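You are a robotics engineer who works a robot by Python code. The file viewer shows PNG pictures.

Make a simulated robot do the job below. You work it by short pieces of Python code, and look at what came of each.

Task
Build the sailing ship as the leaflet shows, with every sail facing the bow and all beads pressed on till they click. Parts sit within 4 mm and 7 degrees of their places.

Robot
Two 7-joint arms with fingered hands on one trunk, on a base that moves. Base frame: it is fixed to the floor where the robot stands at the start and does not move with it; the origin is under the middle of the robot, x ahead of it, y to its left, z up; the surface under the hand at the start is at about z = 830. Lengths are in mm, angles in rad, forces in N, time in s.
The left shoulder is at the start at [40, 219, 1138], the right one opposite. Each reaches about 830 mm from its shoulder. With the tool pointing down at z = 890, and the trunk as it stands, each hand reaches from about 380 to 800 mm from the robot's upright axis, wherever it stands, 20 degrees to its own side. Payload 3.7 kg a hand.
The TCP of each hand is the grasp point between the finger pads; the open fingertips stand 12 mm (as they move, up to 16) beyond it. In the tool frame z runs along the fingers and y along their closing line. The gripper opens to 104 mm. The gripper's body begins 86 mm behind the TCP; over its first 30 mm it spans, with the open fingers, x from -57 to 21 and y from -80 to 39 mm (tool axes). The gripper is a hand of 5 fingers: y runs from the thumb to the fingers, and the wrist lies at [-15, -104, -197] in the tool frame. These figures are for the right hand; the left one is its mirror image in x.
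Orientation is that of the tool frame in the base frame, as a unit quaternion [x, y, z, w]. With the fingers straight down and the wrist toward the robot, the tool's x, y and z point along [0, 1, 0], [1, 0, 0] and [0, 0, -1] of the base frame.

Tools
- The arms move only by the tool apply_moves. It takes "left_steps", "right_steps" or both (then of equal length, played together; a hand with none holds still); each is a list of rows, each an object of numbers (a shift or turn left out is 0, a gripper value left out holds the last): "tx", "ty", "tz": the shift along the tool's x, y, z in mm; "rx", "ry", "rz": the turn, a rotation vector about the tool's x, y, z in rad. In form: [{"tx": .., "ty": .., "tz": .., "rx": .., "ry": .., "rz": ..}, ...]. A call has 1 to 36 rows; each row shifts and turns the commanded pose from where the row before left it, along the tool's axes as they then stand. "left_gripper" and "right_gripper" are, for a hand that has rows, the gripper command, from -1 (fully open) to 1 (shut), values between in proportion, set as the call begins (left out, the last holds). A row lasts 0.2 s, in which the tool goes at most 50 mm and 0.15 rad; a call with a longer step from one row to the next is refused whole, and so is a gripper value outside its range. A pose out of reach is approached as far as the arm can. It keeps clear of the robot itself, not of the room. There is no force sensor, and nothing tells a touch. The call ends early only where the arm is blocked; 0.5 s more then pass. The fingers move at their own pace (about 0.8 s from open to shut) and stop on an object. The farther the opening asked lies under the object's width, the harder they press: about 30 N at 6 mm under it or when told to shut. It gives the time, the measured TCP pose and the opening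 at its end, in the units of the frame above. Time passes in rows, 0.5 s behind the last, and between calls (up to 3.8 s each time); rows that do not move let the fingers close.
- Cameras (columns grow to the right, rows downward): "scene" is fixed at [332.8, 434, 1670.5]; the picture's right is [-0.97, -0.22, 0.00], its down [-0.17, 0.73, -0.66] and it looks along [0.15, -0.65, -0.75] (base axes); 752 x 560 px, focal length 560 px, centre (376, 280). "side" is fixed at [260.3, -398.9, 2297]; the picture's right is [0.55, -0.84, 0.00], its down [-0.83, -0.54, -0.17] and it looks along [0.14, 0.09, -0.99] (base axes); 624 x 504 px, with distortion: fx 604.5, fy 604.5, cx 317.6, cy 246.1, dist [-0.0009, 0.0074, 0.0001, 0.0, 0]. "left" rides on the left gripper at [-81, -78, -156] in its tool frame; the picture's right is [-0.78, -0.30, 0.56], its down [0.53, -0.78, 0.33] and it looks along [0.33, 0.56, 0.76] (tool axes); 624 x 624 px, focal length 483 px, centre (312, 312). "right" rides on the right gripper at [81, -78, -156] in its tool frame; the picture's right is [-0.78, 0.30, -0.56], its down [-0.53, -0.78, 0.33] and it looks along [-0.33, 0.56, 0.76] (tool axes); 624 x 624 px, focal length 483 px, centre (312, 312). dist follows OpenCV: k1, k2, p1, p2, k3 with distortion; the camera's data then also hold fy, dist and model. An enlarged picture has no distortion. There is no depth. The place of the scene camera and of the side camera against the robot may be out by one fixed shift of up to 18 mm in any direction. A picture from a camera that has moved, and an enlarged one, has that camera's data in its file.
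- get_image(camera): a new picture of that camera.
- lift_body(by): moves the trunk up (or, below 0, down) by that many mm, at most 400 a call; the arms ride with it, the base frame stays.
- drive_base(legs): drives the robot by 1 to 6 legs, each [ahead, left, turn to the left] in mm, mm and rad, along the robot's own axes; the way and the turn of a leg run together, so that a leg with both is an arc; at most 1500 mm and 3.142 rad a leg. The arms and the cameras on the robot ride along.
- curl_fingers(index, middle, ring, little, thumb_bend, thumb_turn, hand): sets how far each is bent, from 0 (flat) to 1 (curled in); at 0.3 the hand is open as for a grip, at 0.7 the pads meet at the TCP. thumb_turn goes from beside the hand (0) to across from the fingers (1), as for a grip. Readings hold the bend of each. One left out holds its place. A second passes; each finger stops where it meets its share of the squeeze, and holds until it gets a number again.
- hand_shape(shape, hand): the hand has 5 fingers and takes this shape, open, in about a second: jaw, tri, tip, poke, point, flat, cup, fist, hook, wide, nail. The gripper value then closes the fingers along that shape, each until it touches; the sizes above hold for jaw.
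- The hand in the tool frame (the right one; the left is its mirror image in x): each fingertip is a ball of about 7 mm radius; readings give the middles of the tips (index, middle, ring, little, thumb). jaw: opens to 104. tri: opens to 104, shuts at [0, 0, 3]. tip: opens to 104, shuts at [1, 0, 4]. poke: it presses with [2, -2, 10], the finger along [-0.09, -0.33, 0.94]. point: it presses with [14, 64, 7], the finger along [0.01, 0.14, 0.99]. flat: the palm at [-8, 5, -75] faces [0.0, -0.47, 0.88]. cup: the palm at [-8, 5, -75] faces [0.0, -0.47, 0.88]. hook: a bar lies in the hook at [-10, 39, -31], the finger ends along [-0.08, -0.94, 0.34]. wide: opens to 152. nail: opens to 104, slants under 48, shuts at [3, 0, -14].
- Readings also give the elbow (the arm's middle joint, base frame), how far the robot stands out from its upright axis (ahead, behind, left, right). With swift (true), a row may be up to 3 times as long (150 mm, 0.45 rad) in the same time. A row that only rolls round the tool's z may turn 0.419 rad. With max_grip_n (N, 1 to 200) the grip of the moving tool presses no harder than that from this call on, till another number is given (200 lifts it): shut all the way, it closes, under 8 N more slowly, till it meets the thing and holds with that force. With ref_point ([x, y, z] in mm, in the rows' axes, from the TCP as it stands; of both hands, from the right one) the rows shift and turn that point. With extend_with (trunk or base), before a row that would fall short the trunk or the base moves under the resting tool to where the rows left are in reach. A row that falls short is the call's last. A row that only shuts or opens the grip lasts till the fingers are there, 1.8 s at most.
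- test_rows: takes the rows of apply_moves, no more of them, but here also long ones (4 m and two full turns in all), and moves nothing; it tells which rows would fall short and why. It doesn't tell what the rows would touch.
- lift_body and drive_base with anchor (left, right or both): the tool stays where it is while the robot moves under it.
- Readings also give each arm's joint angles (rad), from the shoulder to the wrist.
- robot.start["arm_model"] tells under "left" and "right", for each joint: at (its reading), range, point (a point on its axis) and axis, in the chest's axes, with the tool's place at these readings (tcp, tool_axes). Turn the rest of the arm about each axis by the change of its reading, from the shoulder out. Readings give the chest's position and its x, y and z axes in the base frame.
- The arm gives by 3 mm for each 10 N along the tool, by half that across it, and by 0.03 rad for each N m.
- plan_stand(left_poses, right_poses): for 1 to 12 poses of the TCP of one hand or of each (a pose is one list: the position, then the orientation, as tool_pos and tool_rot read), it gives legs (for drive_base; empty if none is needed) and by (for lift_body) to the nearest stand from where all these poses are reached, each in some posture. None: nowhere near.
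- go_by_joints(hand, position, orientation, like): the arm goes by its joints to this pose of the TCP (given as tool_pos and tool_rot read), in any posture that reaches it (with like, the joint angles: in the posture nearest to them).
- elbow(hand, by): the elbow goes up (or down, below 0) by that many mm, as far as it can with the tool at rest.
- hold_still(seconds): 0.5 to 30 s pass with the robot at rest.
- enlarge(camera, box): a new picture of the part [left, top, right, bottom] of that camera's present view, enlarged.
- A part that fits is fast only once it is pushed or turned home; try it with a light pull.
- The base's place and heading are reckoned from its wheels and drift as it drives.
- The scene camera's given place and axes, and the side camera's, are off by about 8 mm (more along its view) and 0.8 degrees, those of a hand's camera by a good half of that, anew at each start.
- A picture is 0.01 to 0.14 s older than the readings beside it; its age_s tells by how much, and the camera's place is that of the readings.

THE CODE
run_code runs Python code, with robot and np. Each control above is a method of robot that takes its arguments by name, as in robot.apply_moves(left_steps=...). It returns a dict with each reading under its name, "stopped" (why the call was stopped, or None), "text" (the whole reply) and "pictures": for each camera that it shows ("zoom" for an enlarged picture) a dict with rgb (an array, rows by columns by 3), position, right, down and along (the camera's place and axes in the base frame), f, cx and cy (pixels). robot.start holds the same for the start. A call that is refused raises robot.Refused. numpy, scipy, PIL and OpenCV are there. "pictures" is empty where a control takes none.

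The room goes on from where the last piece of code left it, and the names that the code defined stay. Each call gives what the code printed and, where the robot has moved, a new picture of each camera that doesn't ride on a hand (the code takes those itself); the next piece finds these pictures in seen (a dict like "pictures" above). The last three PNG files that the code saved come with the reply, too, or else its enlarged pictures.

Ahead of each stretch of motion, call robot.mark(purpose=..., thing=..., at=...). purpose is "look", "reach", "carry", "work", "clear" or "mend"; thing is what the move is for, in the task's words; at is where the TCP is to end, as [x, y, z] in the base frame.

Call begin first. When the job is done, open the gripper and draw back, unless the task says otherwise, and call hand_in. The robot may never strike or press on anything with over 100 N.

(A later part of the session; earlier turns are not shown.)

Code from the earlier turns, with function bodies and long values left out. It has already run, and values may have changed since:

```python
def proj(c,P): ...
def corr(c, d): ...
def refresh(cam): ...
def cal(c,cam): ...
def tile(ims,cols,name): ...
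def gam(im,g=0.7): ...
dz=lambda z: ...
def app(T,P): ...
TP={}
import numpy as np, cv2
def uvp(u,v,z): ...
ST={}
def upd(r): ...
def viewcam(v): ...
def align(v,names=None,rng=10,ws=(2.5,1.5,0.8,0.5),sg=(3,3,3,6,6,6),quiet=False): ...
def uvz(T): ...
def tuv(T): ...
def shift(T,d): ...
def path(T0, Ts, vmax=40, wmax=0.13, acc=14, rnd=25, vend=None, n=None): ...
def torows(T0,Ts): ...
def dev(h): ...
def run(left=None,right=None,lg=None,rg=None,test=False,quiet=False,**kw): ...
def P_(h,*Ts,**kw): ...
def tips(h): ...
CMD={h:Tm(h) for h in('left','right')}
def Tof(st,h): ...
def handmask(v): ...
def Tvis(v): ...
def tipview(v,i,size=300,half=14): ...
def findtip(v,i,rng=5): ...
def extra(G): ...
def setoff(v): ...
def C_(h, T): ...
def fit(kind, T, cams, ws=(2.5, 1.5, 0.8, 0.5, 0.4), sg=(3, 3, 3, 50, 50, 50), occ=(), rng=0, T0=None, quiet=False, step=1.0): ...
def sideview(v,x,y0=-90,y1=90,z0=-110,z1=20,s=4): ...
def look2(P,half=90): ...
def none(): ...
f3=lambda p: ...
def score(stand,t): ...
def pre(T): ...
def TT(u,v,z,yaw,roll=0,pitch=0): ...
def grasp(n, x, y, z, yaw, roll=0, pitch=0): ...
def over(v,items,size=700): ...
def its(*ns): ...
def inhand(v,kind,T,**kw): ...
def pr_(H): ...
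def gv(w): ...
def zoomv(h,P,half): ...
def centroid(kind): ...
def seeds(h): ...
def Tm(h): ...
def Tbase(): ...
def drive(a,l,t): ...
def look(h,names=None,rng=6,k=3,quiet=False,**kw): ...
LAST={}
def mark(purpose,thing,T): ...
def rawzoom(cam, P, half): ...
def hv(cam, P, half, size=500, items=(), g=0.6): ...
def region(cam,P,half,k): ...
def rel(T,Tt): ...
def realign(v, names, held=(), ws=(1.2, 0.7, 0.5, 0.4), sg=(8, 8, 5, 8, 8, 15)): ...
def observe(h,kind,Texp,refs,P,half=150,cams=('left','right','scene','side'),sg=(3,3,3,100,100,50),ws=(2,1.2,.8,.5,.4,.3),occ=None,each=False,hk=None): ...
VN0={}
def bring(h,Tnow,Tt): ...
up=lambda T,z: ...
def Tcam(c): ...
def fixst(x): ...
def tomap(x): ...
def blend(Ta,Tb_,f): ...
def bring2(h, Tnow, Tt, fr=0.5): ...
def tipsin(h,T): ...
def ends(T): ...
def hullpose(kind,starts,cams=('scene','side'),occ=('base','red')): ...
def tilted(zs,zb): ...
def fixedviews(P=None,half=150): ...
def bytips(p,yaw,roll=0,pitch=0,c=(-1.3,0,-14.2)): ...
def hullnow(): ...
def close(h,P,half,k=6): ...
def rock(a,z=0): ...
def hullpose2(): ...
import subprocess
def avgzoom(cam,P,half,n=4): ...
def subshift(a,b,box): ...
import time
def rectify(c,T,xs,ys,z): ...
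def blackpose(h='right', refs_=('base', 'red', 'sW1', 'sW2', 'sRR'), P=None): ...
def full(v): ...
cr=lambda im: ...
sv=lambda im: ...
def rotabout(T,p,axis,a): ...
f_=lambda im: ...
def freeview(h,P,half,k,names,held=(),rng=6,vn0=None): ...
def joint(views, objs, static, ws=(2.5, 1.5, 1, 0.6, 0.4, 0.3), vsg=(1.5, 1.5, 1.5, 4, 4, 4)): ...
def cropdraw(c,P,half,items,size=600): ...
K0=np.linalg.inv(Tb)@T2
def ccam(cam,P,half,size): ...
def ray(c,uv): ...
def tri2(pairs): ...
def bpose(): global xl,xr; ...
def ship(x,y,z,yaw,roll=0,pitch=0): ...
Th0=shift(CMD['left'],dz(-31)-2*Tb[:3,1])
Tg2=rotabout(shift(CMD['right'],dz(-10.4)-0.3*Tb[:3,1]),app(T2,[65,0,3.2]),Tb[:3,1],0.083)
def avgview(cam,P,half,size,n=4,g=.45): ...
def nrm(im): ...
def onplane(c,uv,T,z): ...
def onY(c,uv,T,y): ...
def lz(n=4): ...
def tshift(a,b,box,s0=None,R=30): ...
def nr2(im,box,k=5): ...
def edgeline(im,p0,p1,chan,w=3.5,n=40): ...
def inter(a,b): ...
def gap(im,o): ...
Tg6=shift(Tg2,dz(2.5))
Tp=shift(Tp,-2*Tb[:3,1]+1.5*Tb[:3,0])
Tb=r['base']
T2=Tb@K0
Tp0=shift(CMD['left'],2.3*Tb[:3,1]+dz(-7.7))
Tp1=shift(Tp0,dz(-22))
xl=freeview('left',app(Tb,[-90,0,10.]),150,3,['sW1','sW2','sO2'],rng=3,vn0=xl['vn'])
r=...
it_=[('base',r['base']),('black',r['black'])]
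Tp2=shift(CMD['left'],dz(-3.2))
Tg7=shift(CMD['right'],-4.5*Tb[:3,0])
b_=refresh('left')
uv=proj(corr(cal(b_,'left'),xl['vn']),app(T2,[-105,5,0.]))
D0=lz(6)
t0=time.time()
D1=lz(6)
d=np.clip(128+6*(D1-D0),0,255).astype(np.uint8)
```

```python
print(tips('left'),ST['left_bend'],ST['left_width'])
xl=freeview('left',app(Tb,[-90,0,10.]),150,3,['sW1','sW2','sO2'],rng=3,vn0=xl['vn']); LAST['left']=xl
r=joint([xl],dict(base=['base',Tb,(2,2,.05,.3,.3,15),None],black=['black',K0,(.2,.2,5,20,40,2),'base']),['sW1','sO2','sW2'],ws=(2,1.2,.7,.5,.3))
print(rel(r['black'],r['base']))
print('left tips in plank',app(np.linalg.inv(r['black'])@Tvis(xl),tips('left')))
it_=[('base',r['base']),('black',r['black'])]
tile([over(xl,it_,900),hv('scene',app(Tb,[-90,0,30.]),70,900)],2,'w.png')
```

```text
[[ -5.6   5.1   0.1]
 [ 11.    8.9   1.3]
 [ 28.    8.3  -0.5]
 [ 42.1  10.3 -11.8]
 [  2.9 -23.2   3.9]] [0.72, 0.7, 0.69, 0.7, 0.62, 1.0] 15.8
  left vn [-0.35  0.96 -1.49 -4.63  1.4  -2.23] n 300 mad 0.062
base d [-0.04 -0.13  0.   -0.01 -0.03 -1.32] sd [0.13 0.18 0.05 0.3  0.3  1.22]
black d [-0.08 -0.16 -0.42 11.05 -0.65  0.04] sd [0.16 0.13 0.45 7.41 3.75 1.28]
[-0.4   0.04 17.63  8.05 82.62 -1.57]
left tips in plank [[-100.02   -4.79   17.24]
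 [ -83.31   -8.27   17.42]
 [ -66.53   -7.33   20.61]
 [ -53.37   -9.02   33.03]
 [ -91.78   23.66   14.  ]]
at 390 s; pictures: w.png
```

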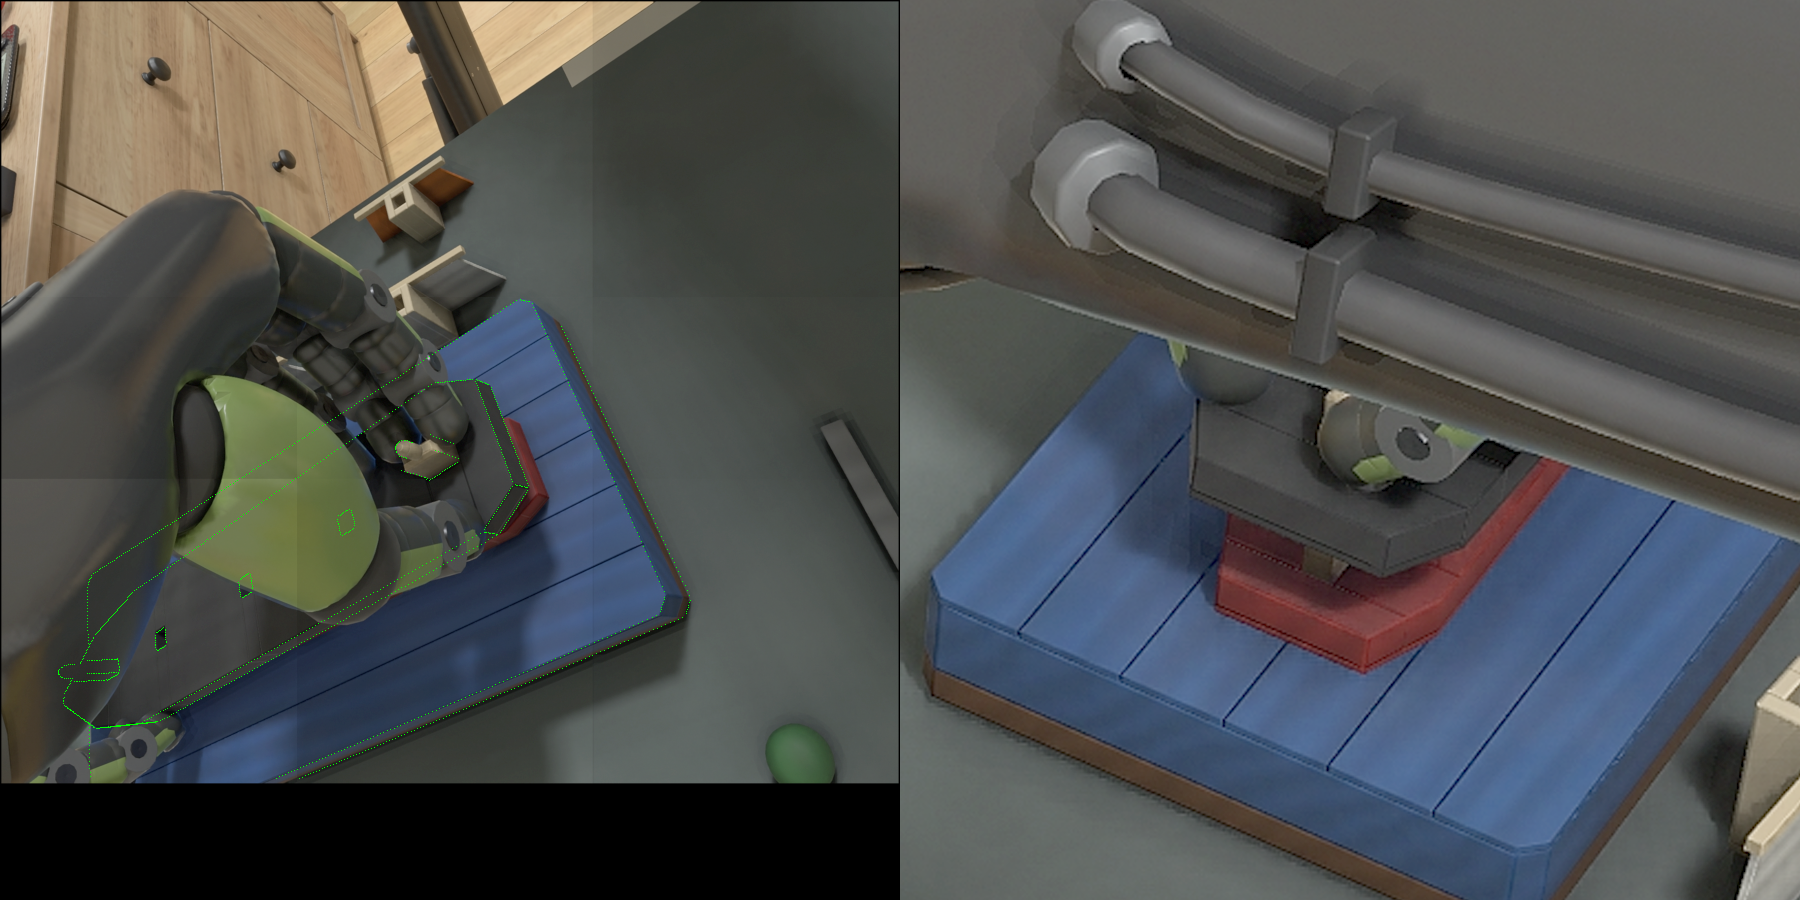

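```python
Tb=r['base']; TP['base']=Tb; TP['red']=Tb.copy(); T2=Tb@K0; yawb=uvz(Tb)[3]
Te=bytips(app(T2,[-90,13.5,8+7.5]),yawb-23.5,0,4.8,c=(-3.3,-2.2,-14.4)); print(tuv(Te))
Tup=shift(Tp0,dz(32))
mark('mend','black hull',shift(Te,dz(12)))
run(right=P_('right',Tg6,vmax=3,acc=2),left=P_('left',shift(Tp0,dz(-15)),Tp0,Tup,vmax=18,acc=5,rnd=2))
upd(robot.hand_shape(shape='nail',hand='left'))
Tc=shift(Te,dz(12-2.7)+np.array(uvp(1.2,-2.5,0)))
run(left=P_('left',shift(Tc,dz(24)),Tc,vmax=35,wmax=0.145,acc=16,rnd=8),lg=1,max_grip_n=30)
print(tips('left')[[0,4]])
xl=freeview('left',app(Tb,[-60,-20,10.]),150,3,['sW1','sW2','sO2','base'],[('black',T2)],rng=3); LAST['left']=xl; setoff(xl)
r=joint([xl],dict(base=['base',Tb,(2,2,.05,.3,.3,15),None],black=['black',K0,(.2,.2,3,20,20,2),'base']),['sW1','sO2','sW2'],ws=(2,1.2,.7,.5,.3))
print(rel(r['black'],r['base'])); print('left tips in plank',app(np.linalg.inv(r['black'])@Tvis(xl),tips('left'))[[0,4]])
it_=[('base',r['base']),('black',r['black'])]
tile([over(xl,it_,900),hv('scene',app(Tb,[-90,0,30.]),70,900)],2,'w.png')
```

```text
[ 535.66 -255.03  887.6   -85.85]
left t 392.5 rows 7 cmd [ 517.13 -249.16  937.11 -175.54] dev [-1.59  1.93  2.29 -0.34  7.21  6.9 ] w 12.1
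right t 392.5 rows 7 cmd [ 529.05 -410.59  880.83    4.46] dev [-0.04 -1.78  2.37 -2.46 -0.95  5.24] w 30.0
left t 397.0 rows 14 cmd [ 536.86 -257.53  896.9   -85.85] dev [-3.26  2.12  1.4  -2.    5.42  8.28] w 2.2
[[ -4.7   5.6 -14. ]
 [ -2.5 -10.8 -15.2]]
  left vn [ 0.59  1.84 -0.82  1.71 -2.38 -4.41] n 586 mad 0.1
base d [-0.9  -1.24 -0.    0.01 -0.01  8.42] sd [0.13 0.06 0.05 0.3  0.3  0.66]
black d [-0.14  0.1  -0.16  5.52 -2.81  1.31] sd [0.14 0.09 0.24 6.94 1.98 0.85]
[-0.45  0.3  17.89  2.58 80.47 -0.06]
left tips in plank [[-82.93  14.69  26.07]
 [-99.33  16.88  27.28]]
at 397 s; pictures: scene, side, w.png
```

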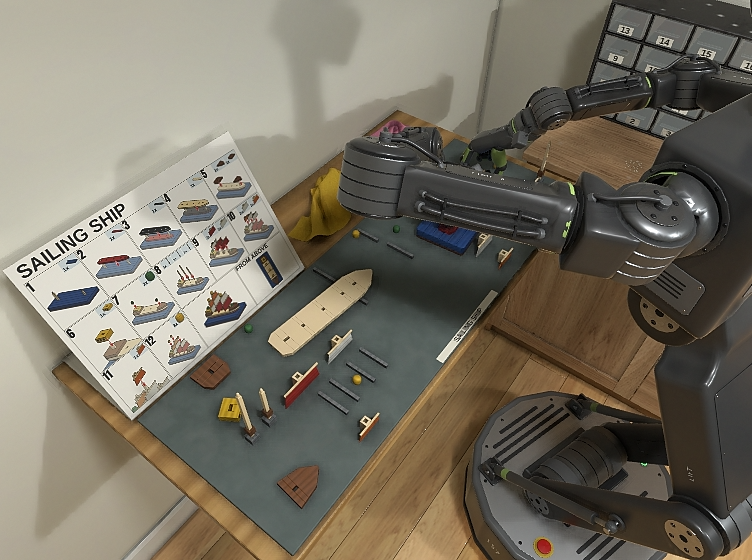

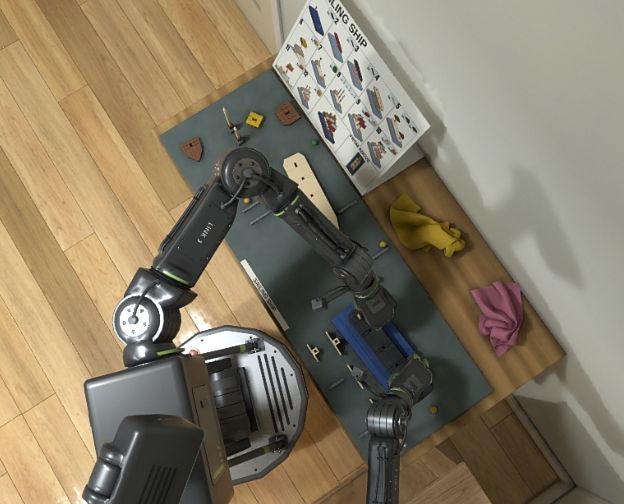

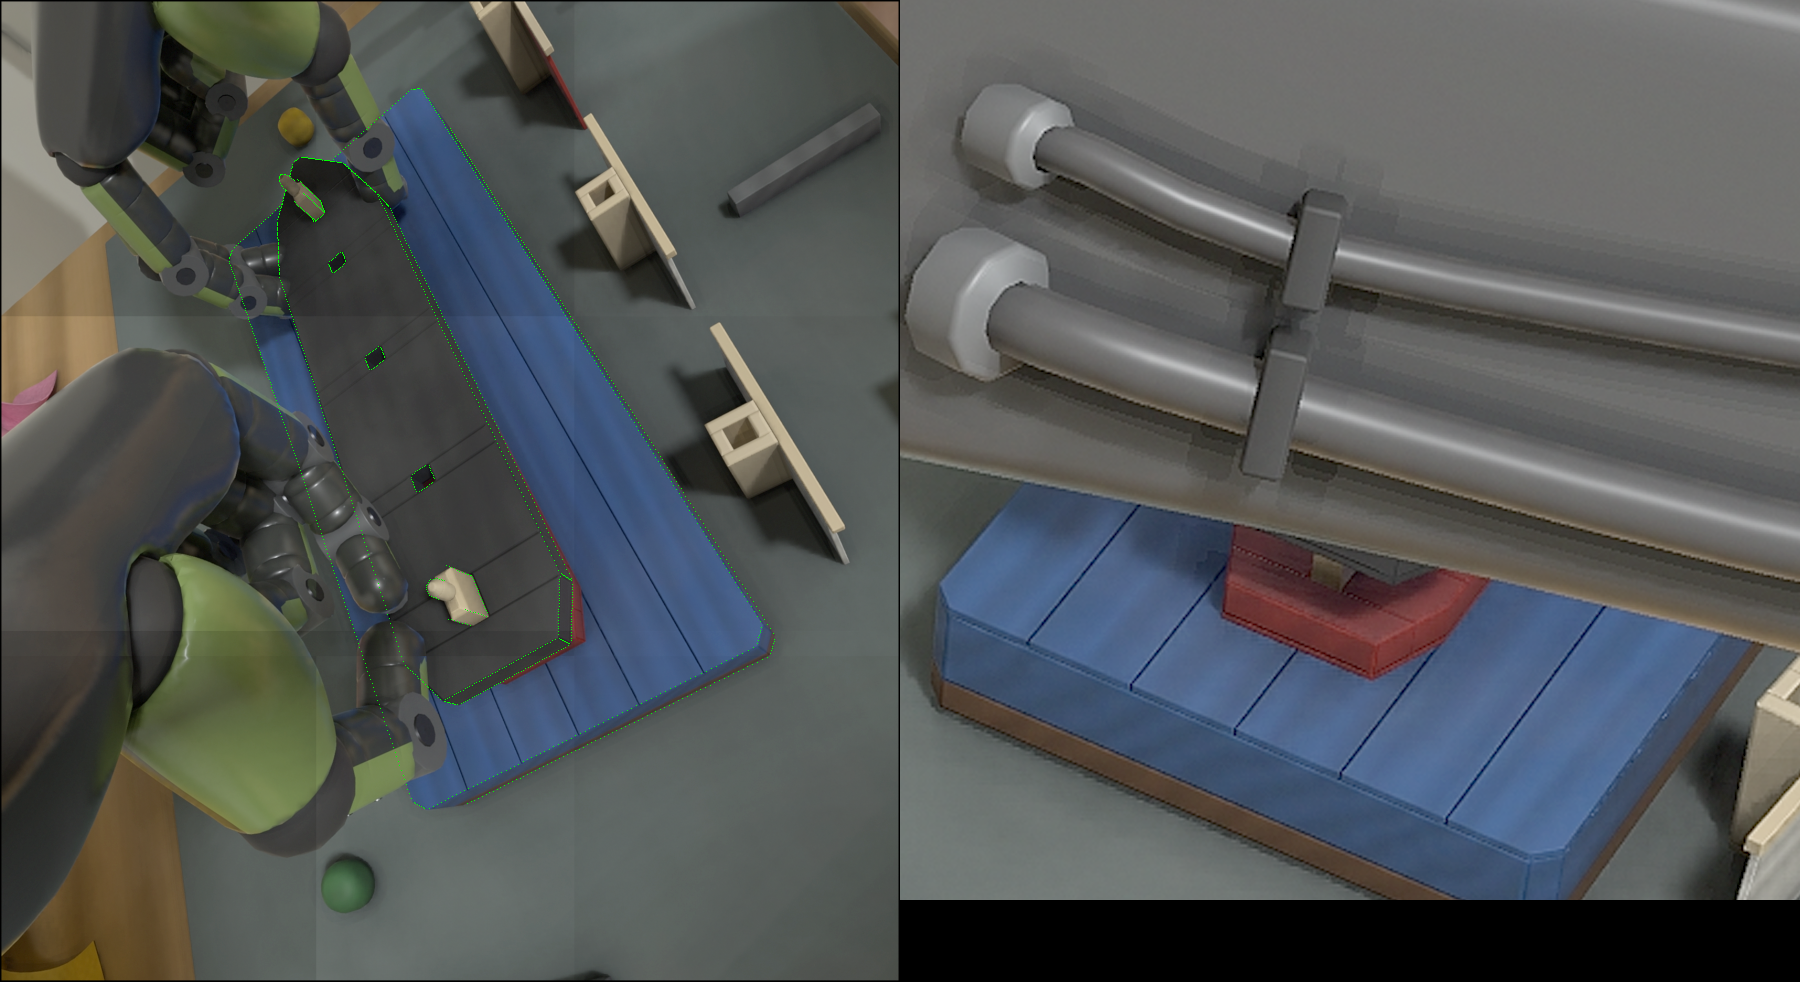

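```python
Tb=r['base']; TP['base']=Tb; TP['red']=Tb.copy(); T2=Tb@K0
Tp0=shift(CMD['left'],-1.0*Tb[:3,1]+dz(-10)); Tp1=shift(Tp0,dz(-23))
mark('mend','black hull',Tp1)
run(left=P_('left',shift(Tp0,dz(3)),Tp0,Tp1,vmax=5,acc=3,vend=1.2,rnd=1))
print(tips('left')[[0,1,4]],dev('right'))
tile([hv('left',app(T2,[-90,5,8]),40,800)],1,'w.png')
```

```text
left t 399.2 rows 10 cmd [ 535.86 -257.61  863.9   -85.85] dev [ -1.95  -2.03  20.7  -29.17  -1.27   8.09] w 0.0
[[ -5.    1.7 -16.5]
 [  9.   -2.5 -58.4]
 [ -0.8  -8.1 -16.8]] [-1.28 -0.68  1.47 -7.3  -5.12  6.71]
at 399 s; pictures: scene, side, w.png
```

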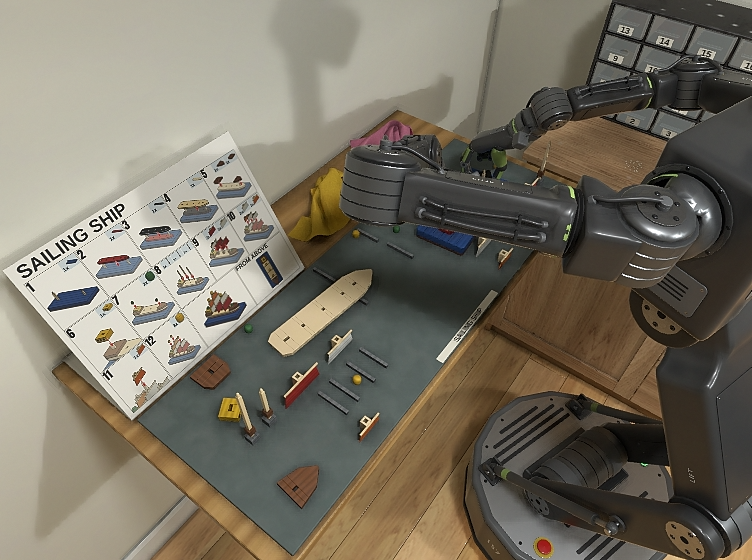

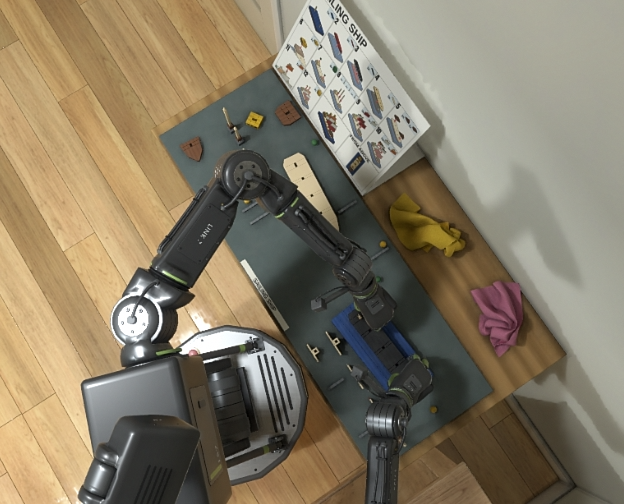

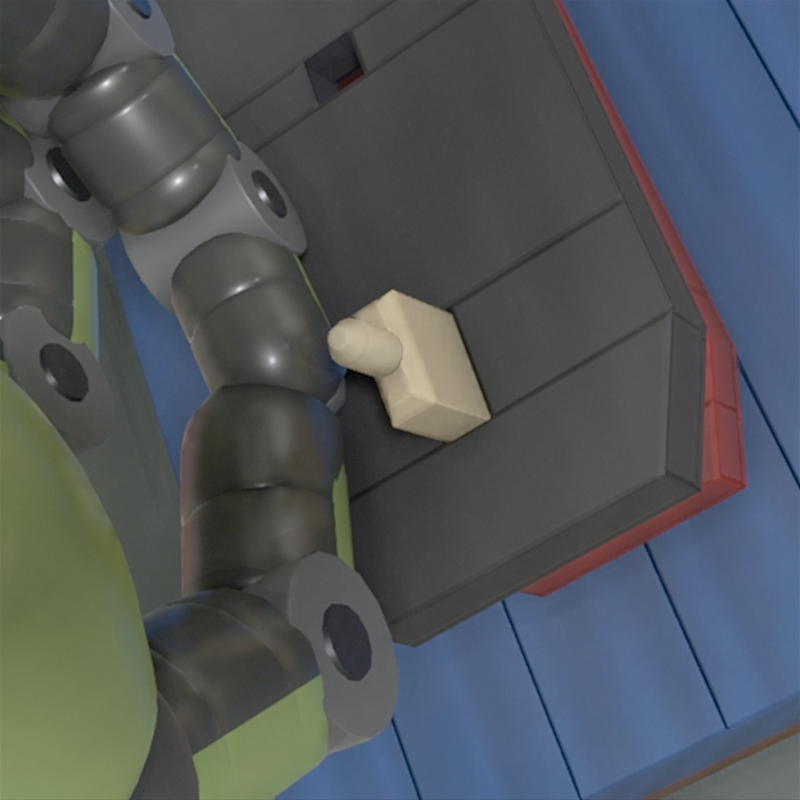

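```python
ptip=app(CMD['left'],[-3,-3,-16.5])
Tp2=shift(rotabout(CMD['left'],ptip,Tb[:3,1],-0.10),dz(-5.5)+1.0*Tb[:3,0]*-1); Tg7=shift(Tg6,-4*Tb[:3,0])
mark('mend','black hull',Tp2)
run(left=P_('left',Tp2,vmax=3,wmax=0.02,acc=2),right=P_('right',Tg7,vmax=1.2,acc=1))
print(tips('left')[[0,1,4]])
tile([hv('left',app(T2,[-90,5,8]),40,800)],1,'w.png')
```

```text
left t 400.9 rows 7 cmd [ 535.92 -258.27  858.65  -85.85] dev [ -0.72  -3.32  26.45 -14.96  -5.53  12.32] w 0.0
right t 400.9 rows 7 cmd [ 528.72 -406.6   880.83    4.46] dev [-0.91 -4.53  1.97 -6.25 -3.23  2.36] w 29.9
[[ -5.5   2.3 -15.6]
 [  9.   -2.5 -58.4]
 [ -0.8  -8.1 -16.8]]
at 401 s; pictures: scene, side, w.png
```

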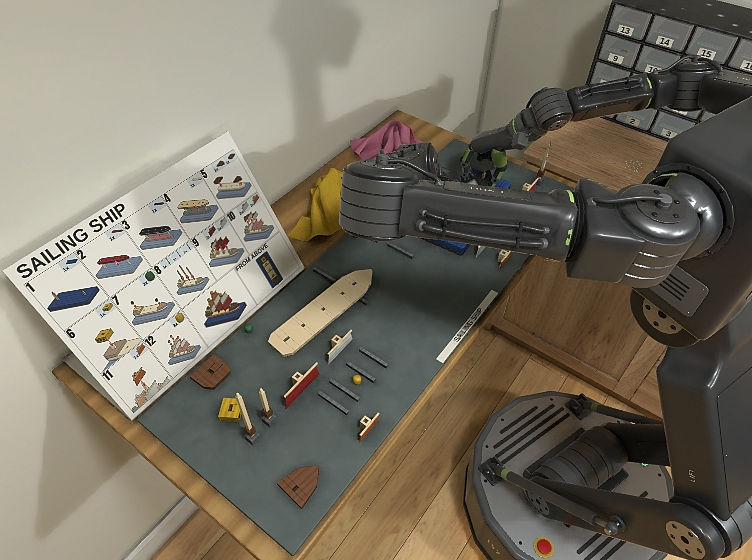

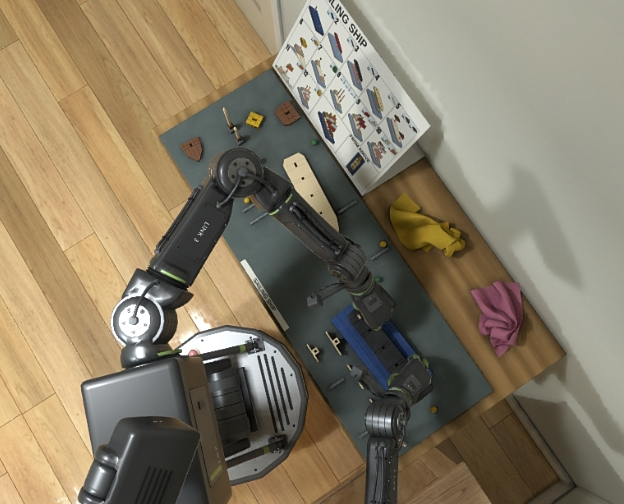

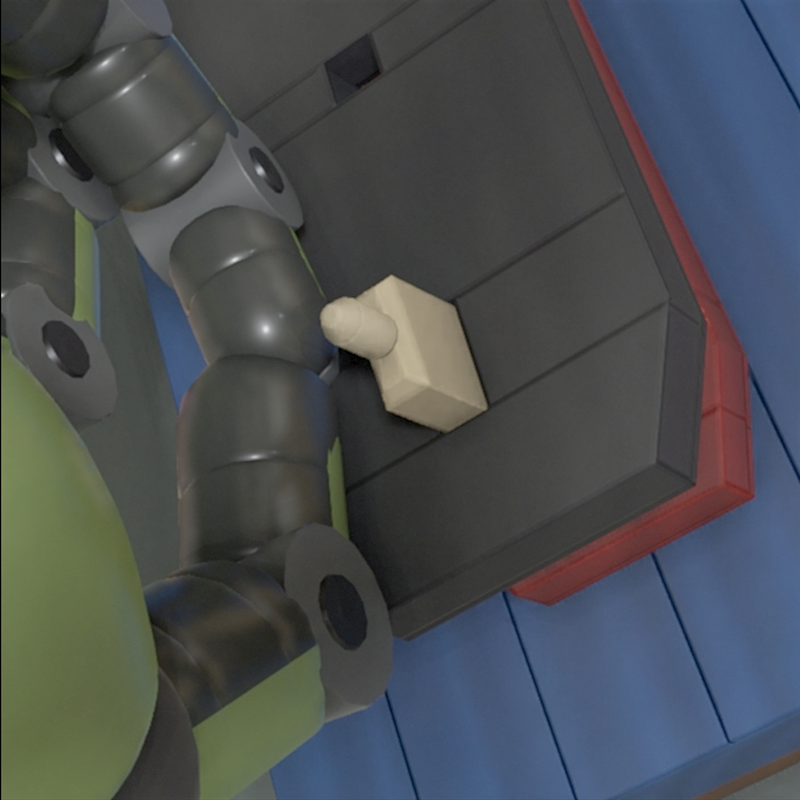

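```python
mark('mend','black hull',Tg6)
run(right=P_('right',Tg6,vmax=2,acc=1.5)); 
r_=upd(robot.hold_still(seconds=3)); print(dev('left'))
b_=refresh('left'); uv=proj(corr(cal(b_,'left'),LAST['left']['vn']),app(T2,[-96,-10,8.])); LB=[int(uv[0]-70),int(uv[1]-70),int(uv[0]+70),int(uv[1]+70)]
E0=lz(8); t0=time.time()
r_=upd(robot.hold_still(seconds=30)); print(time.time()-t0,ST['time'],dev('left'),dev('right'))
E1=lz(8)
d=np.clip(128+8*(E1-E0),0,255).astype(np.uint8)
tile([gam(E1.astype(np.uint8),.5),d],2,'w.png')
```

```text
right t 401.5 rows 3 cmd [ 529.05 -410.59  880.83    4.46] dev [-1.34 -0.81  2.07 -3.53 -2.73  6.8 ] w 29.9
[ -0.67  -3.19  26.45 -14.96  -5.53  12.32]
170.31674599647522 434.5 [ -0.67  -3.19  26.45 -14.96  -5.53  12.32] [-1.68 -0.52  2.17 -3.49 -2.66  5.17]
at 435 s; pictures: scene, side, w.png
```

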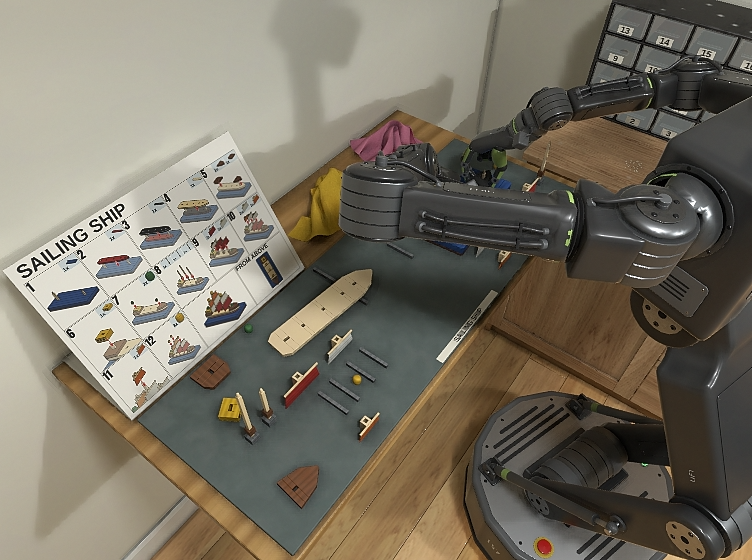

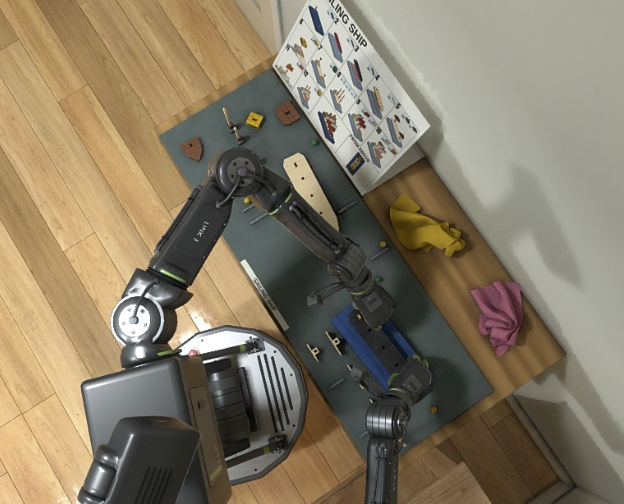

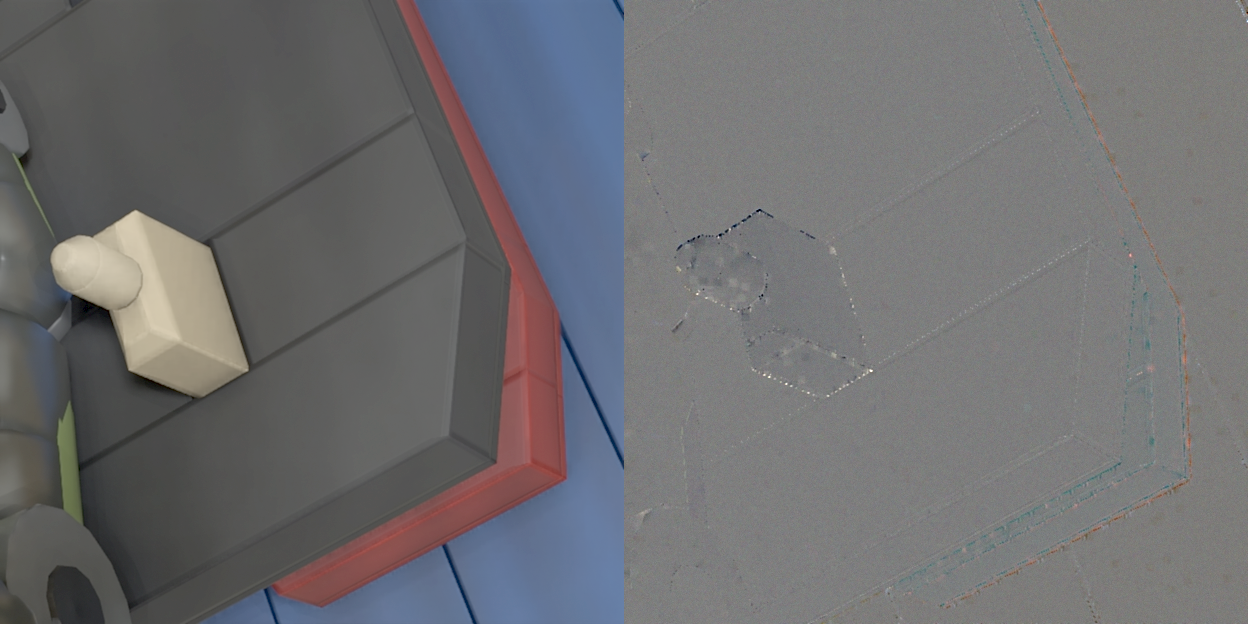

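```python
for n,b in dict(pin=(40,225,150,315),posttop=(105,200,170,245),postlow=(115,330,190,385),slotcorner=(225,345,275,395),plankc1=(380,85,440,150),plankc2=(440,220,500,285),plankc3=(420,405,490,455),red=(515,440,585,500)).items(): print(n,np.round(tshift(E0,E1,b,R=5),3)*1000)
none()
```

```text
pin [ 36. 138.]
posttop [ 36. 115.]
postlow [ 44. 124.]
slotcorner [ 80. 174.]
plankc1 [143. 120.]
plankc2 [ 84. 188.]
plankc3 [ 30. 201.]
red [ 87. 215.]
at 435 s; pictures: n.png
```

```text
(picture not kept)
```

```python
print(subprocess.run('date',shell=True,capture_output=True,text=True).stdout)
Tlh=ship(-68,0,16+3.5+22-2.7,-90); Trh=ship(24,0,8.8+3.5+8-1.5,90)
mark('mend','black hull',Tlh)
run(left=P_('left',shift(Tp0,dz(-15)),Tp0,shift(Tp0,dz(42)),vmax=18,acc=5,rnd=2))
upd(robot.hand_shape(shape='tri',hand='left'))
run(right=[CMD['right']],rg=gv(62))
run(left=P_('left',shift(Tlh,dz(22)),Tlh,vmax=35,wmax=0.145,acc=16,rnd=8),right=P_('right',shift(Trh,dz(3)),Trh,vmax=12,acc=6,rnd=4),lg=gv(62))
xl=freeview('left',app(Tb,[-70,0,10.]),150,3,['sW1','sW2','sO2'],rng=3); LAST['left']=xl; setoff(xl)
xr=freeview('right',app(Tb,[30,0,10.]),130,3,['sW2','sRR','base'],[('black',T2)],rng=3); LAST['right']=xr; setoff(xr)
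r=joint([xl,xr],dict(base=['base',Tb,(2,2,.05,.3,.3,15),None],black=['black',K0,(.2,.2,3,20,20,2),'base']),['sW1','sO2','sW2'],ws=(2,1.2,.7,.5,.3))
print(rel(r['black'],r['base'])); print('left tips in base',app(np.linalg.inv(r['base'])@Tvis(xl),tips('left'))[[0,1,4]]); print('right tips in base',app(np.linalg.inv(r['base'])@Tvis(xr),tips('right'))[[0,1,4]])
it_=[('base',r['base']),('black',r['black'])]
tile([over(xl,it_,900),over(xr,it_,900)],2,'w.png')
```

```text
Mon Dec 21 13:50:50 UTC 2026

left t 437.3 rows 8 cmd [ 535.86 -257.61  928.9   -85.85] dev [-2.09  2.82  1.9  -2.46  7.28 10.34] w 0.0
right t 440.3 rows 1 cmd [ 529.05 -410.59  880.83    4.46] dev [ 0.25  0.31  1.37 -1.43  0.77  5.31] w 63.0
left t 443.4 rows 14 cmd [ 518.1  -275.15  900.01 -175.85] dev [-1.69  0.59  1.59 -1.67 12.7   9.48] w 61.7
right t 443.4 rows 14 cmd [ 525.53 -366.85  880.04    4.15] dev [-1.36 -1.05  1.36  2.07  3.42  3.91] w 63.0
  left vn [ 0.99  0.49 -2.34 -0.84  0.39 -3.71] n 321 mad 0.058
  right vn [ 1.72 -0.28  0.66  1.94 -4.98 -2.81] n 99 mad 0.035
base d [-0.14 -0.15  0.   -0.02  0.   -2.06] sd [0.1  0.05 0.05 0.29 0.29 0.77]
black d [-0.1   0.14 -0.11 -1.81 -2.44  1.76] sd [0.08 0.07 0.15 4.04 1.88 0.96]
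[-0.4   0.33 17.94 -4.73 80.84  0.68]
left tips in base [[-79.42 -37.09  36.94]
 [-60.62 -36.92  36.89]
 [-69.31  40.26  37.54]]
right tips in base [[ 15.43  39.52  17.11]
 [ 32.93  40.11  16.19]
 [ 24.04 -38.48  18.17]]
at 443 s; pictures: scene, side, w.png
```

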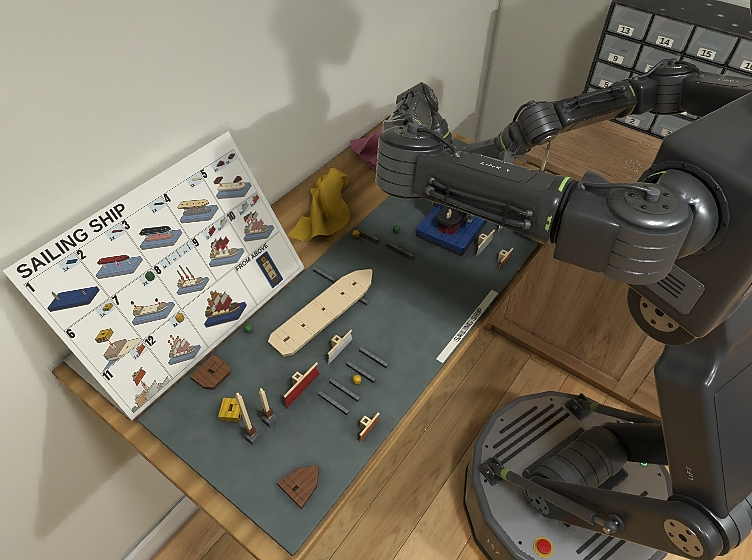

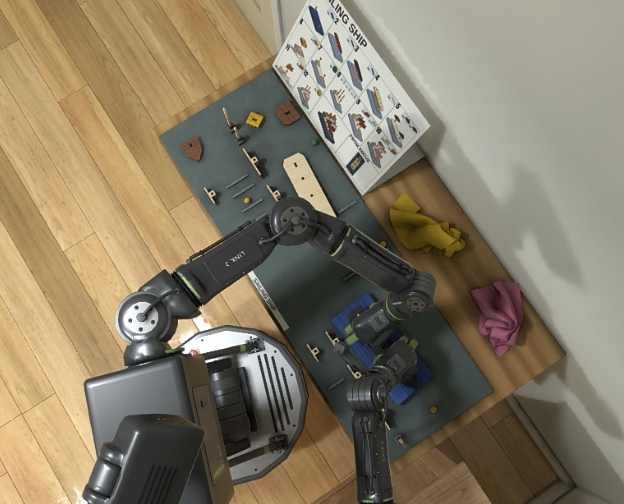

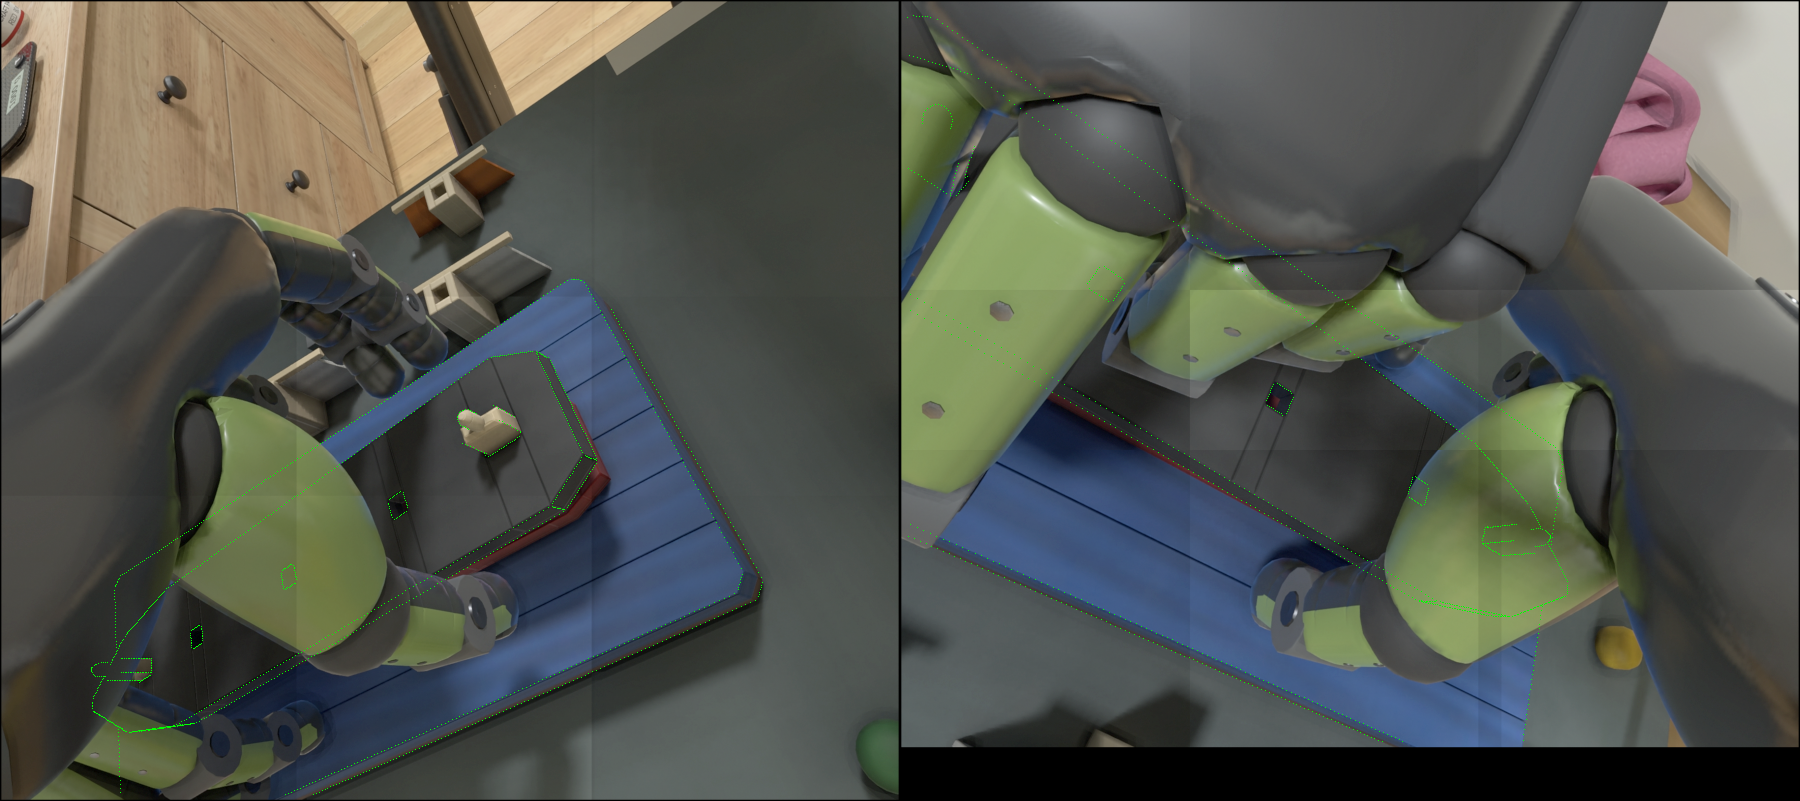

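```python
Tb=r['base']; TP['base']=Tb; TP['red']=Tb.copy(); T2=Tb@K0
Tl6=shift(CMD['left'],dz(-18.5)-1.6*Tb[:3,1]); Tr6=shift(CMD['right'],dz(-8.3)-0.6*Tb[:3,1]); Tr7=shift(Tr6,dz(-10)); Tr8=shift(Tr6,dz(-22))
mark('mend','black hull',Tl6)
run(left=P_('left',Tl6,vmax=8,acc=4),right=P_('right',Tr6,Tr7,vmax=6,acc=3,vend=2,rnd=1))
run(left=[CMD['left']],lg=1,max_grip_n=30); print(tips('left')[[0,1,4]])
Tl7=shift(Tl6,dz(15))
run(left=P_('left',Tl7,vmax=2.5,acc=1.2),right=P_('right',Tr8,vmax=3,acc=2)); print(tips('left')[[0,1,4]],tips('right')[[0,1,4]])
xl=freeview('left',app(Tb,[-70,0,10.]),150,3,['sW1','sW2','sO2'],rng=3,vn0=xl['vn']); LAST['left']=xl
r=joint([xl],dict(base=['base',Tb,(2,2,2,20,20,15),None],black=['black',K0,(.2,.2,3,20,20,2),'base']),['sW1','sO2','sW2'],ws=(2,1.2,.7,.5,.3))
print(rel(r['black'],r['base'])); print('left tips in plank',app(np.linalg.inv(r['black'])@Tvis(xl),tips('left'))[[0,1,4]])
it_=[('base',r['base']),('black',r['black'])]
tile([over(xl,it_,900),hv('scene',app(Tb,[-90,0,20.]),70,900)],2,'w.png')
```

```text
left t 445.8 rows 6 cmd [ 516.5  -275.27  881.51 -175.85] dev [-2.03  2.17  3.09 -0.99  9.95  9.48] w 61.7
right t 445.8 rows 6 cmd [ 524.93 -366.9   861.74    4.15] dev [ 0.22  0.52 11.46  2.39 -3.78  6.69] w 63.6
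left t 447.3 rows 1 cmd [ 516.5  -275.27  881.51 -175.85] dev [-3.08  1.82 -0.21 -0.32  7.21 12.28] w 36.2
[[ -8.   22.    4.6]
 [  9.3  21.3   2.6]
 [  0.1 -27.7   3.2]]
left t 449.4 rows 8 cmd [ 516.5  -275.27  896.51 -175.85] dev [-2.66  1.35 -9.31  2.07  3.42 11.11] w 28.4
right t 449.4 rows 8 cmd [ 524.93 -366.9   849.74    4.15] dev [ 1.84  0.79 25.86  8.56 -5.18  6.69] w 62.9
[[ -7.2  21.6   4.8]
 [  7.3  18.9   4.6]
 [ -0.3 -27.1   3. ]] [[  9.1  38.5   3.4]
 [ -7.8  38.5   4.5]
 [ -0.6 -41.3   2.8]]
  left vn [-0.14  1.84 -1.53 -0.57  0.09 -2.79] n 319 mad 0.054
base d [  0.48   0.42   3.   -21.22  19.92   1.75] sd [0.2  0.36 0.64 2.54 4.79 1.33]
black d [ -0.09  -0.06  -1.88  21.99 -46.13  -0.14] sd [0.18 0.18 0.55 7.96 5.59 1.52]
[-0.54  0.13 16.18 18.95 37.13 -2.14]
left tips in plank [[-76.94 -22.61  -3.52]
 [-62.49 -19.79  -2.59]
 [-70.53  26.15  -1.47]]
at 449 s; pictures: scene, side, w.png
```

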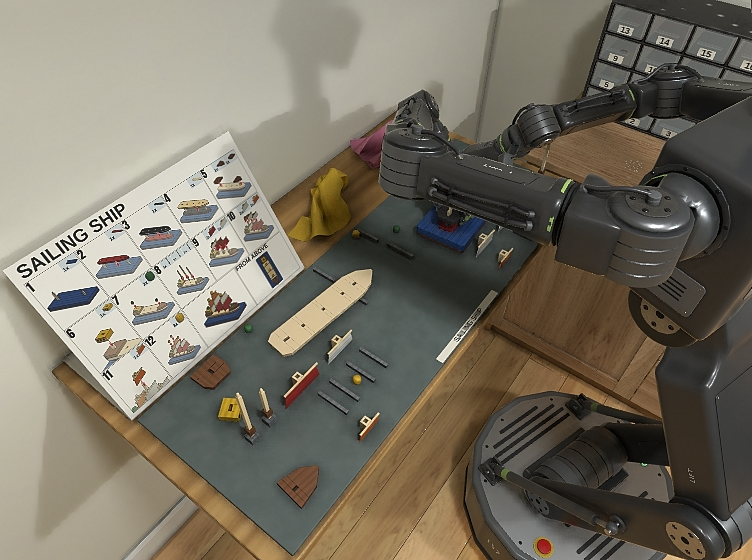

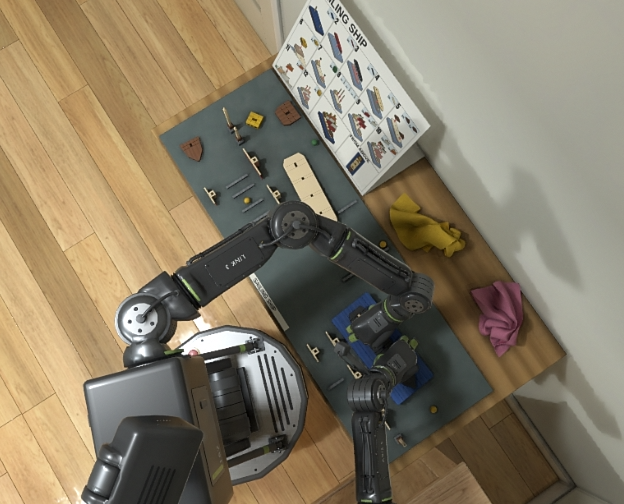

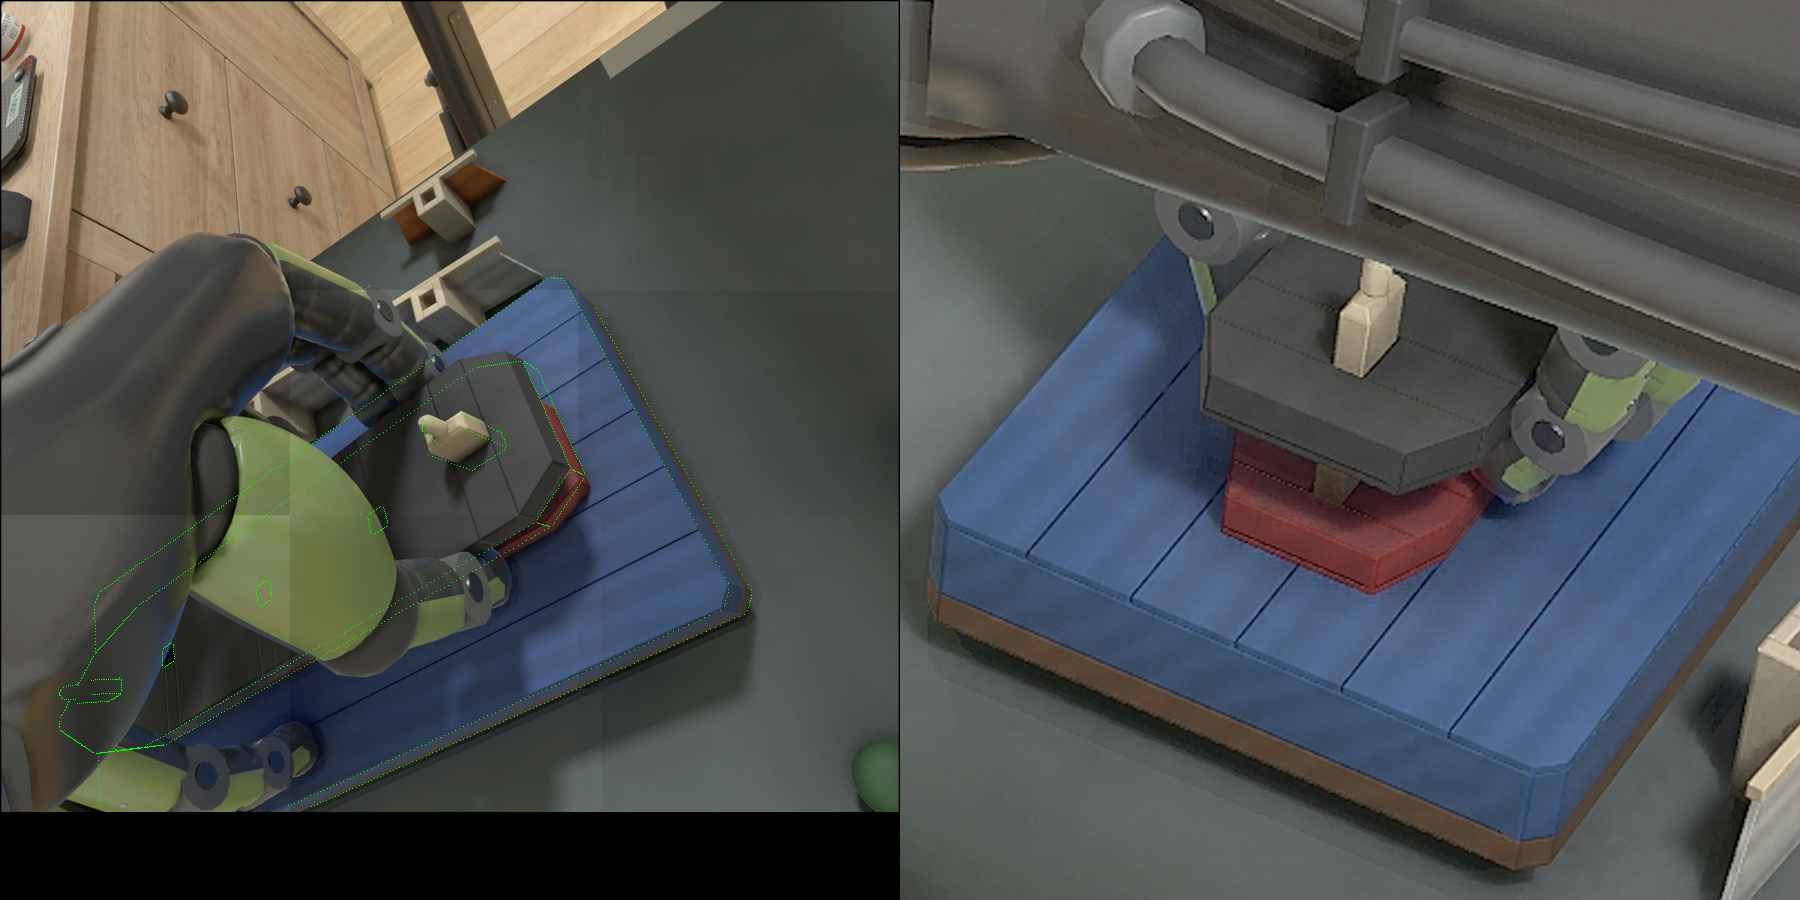

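```python
Tl8=shift(Tl6,dz(0.5)); Tr9=shift(Tr6,dz(-13))
mark('mend','black hull',Tl8)
run(left=P_('left',Tl8,vmax=4,acc=2),right=P_('right',Tr9,vmax=2,acc=1.2))
def sternh(cams=('scene','left'),show=False):
    global Tb,T2
    out=[]; ims=[]
    for cam in cams:
        if cam=='scene':
            x=region('scene',app(Tb,[-100,0,15.]),75,6); x['vn']=VN0['scene'].copy(); st=['sW1','sO2']
        else:
            x=freeview(cam,app(Tb,[-95,0,20.]),95,6,['sW1','sO2','base'],[('black',T2)],rng=2,vn0=LAST[cam]['vn']); st=['sW1','sO2']
        import io,contextlib
        with contextlib.redirect_stdout(io.StringIO()):
            r=joint([x],dict(base=['base',Tb,(2,2,.05,.3,.3,15),None],black=['black',K0,(.15,.15,3,3,3,1),'base']),st,ws=(2,1.2,.7,.5,.3,.25))
        Kk=np.linalg.inv(r['base'])@r['black']; print(cam,'stern',app(Kk,[-90,0,0]),rel(r['black'],r['base']),'base',rel(r['base'],Tb)[[0,1,5]]); out.append((x,r)); ims.append(over(x,[('base',r['base']),('black',r['black'])],900))
    if show: tile(ims,2,'w.png')
    return out
o=sternh(show=True)
```

```text
left t 451.1 rows 6 cmd [ 516.5  -275.27  882.01 -175.85] dev [-1.08  3.23 -1.81 -3.74  9.28  9.48] w 28.7
right t 451.1 rows 6 cmd [ 524.93 -366.9   858.74    4.15] dev [ 0.49  0.64 15.36  8.91 -0.72  6.69] w 46.3
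scene stern [-90.     0.33  25.33] [-0.31  0.21 17.9  -2.83 82.68 -1.22] base [-0.58  0.71  0.62]
  left vn [-0.31  0.85 -0.64 -3.64  5.25 -1.62] n 508 mad 0.084
left stern [-90.19   0.23  25.04] [-0.52  0.17 17.42 -4.25 84.78 -0.5 ] base [-0.42  0.35  0.54]
at 451 s; pictures: scene, side, w.png
```

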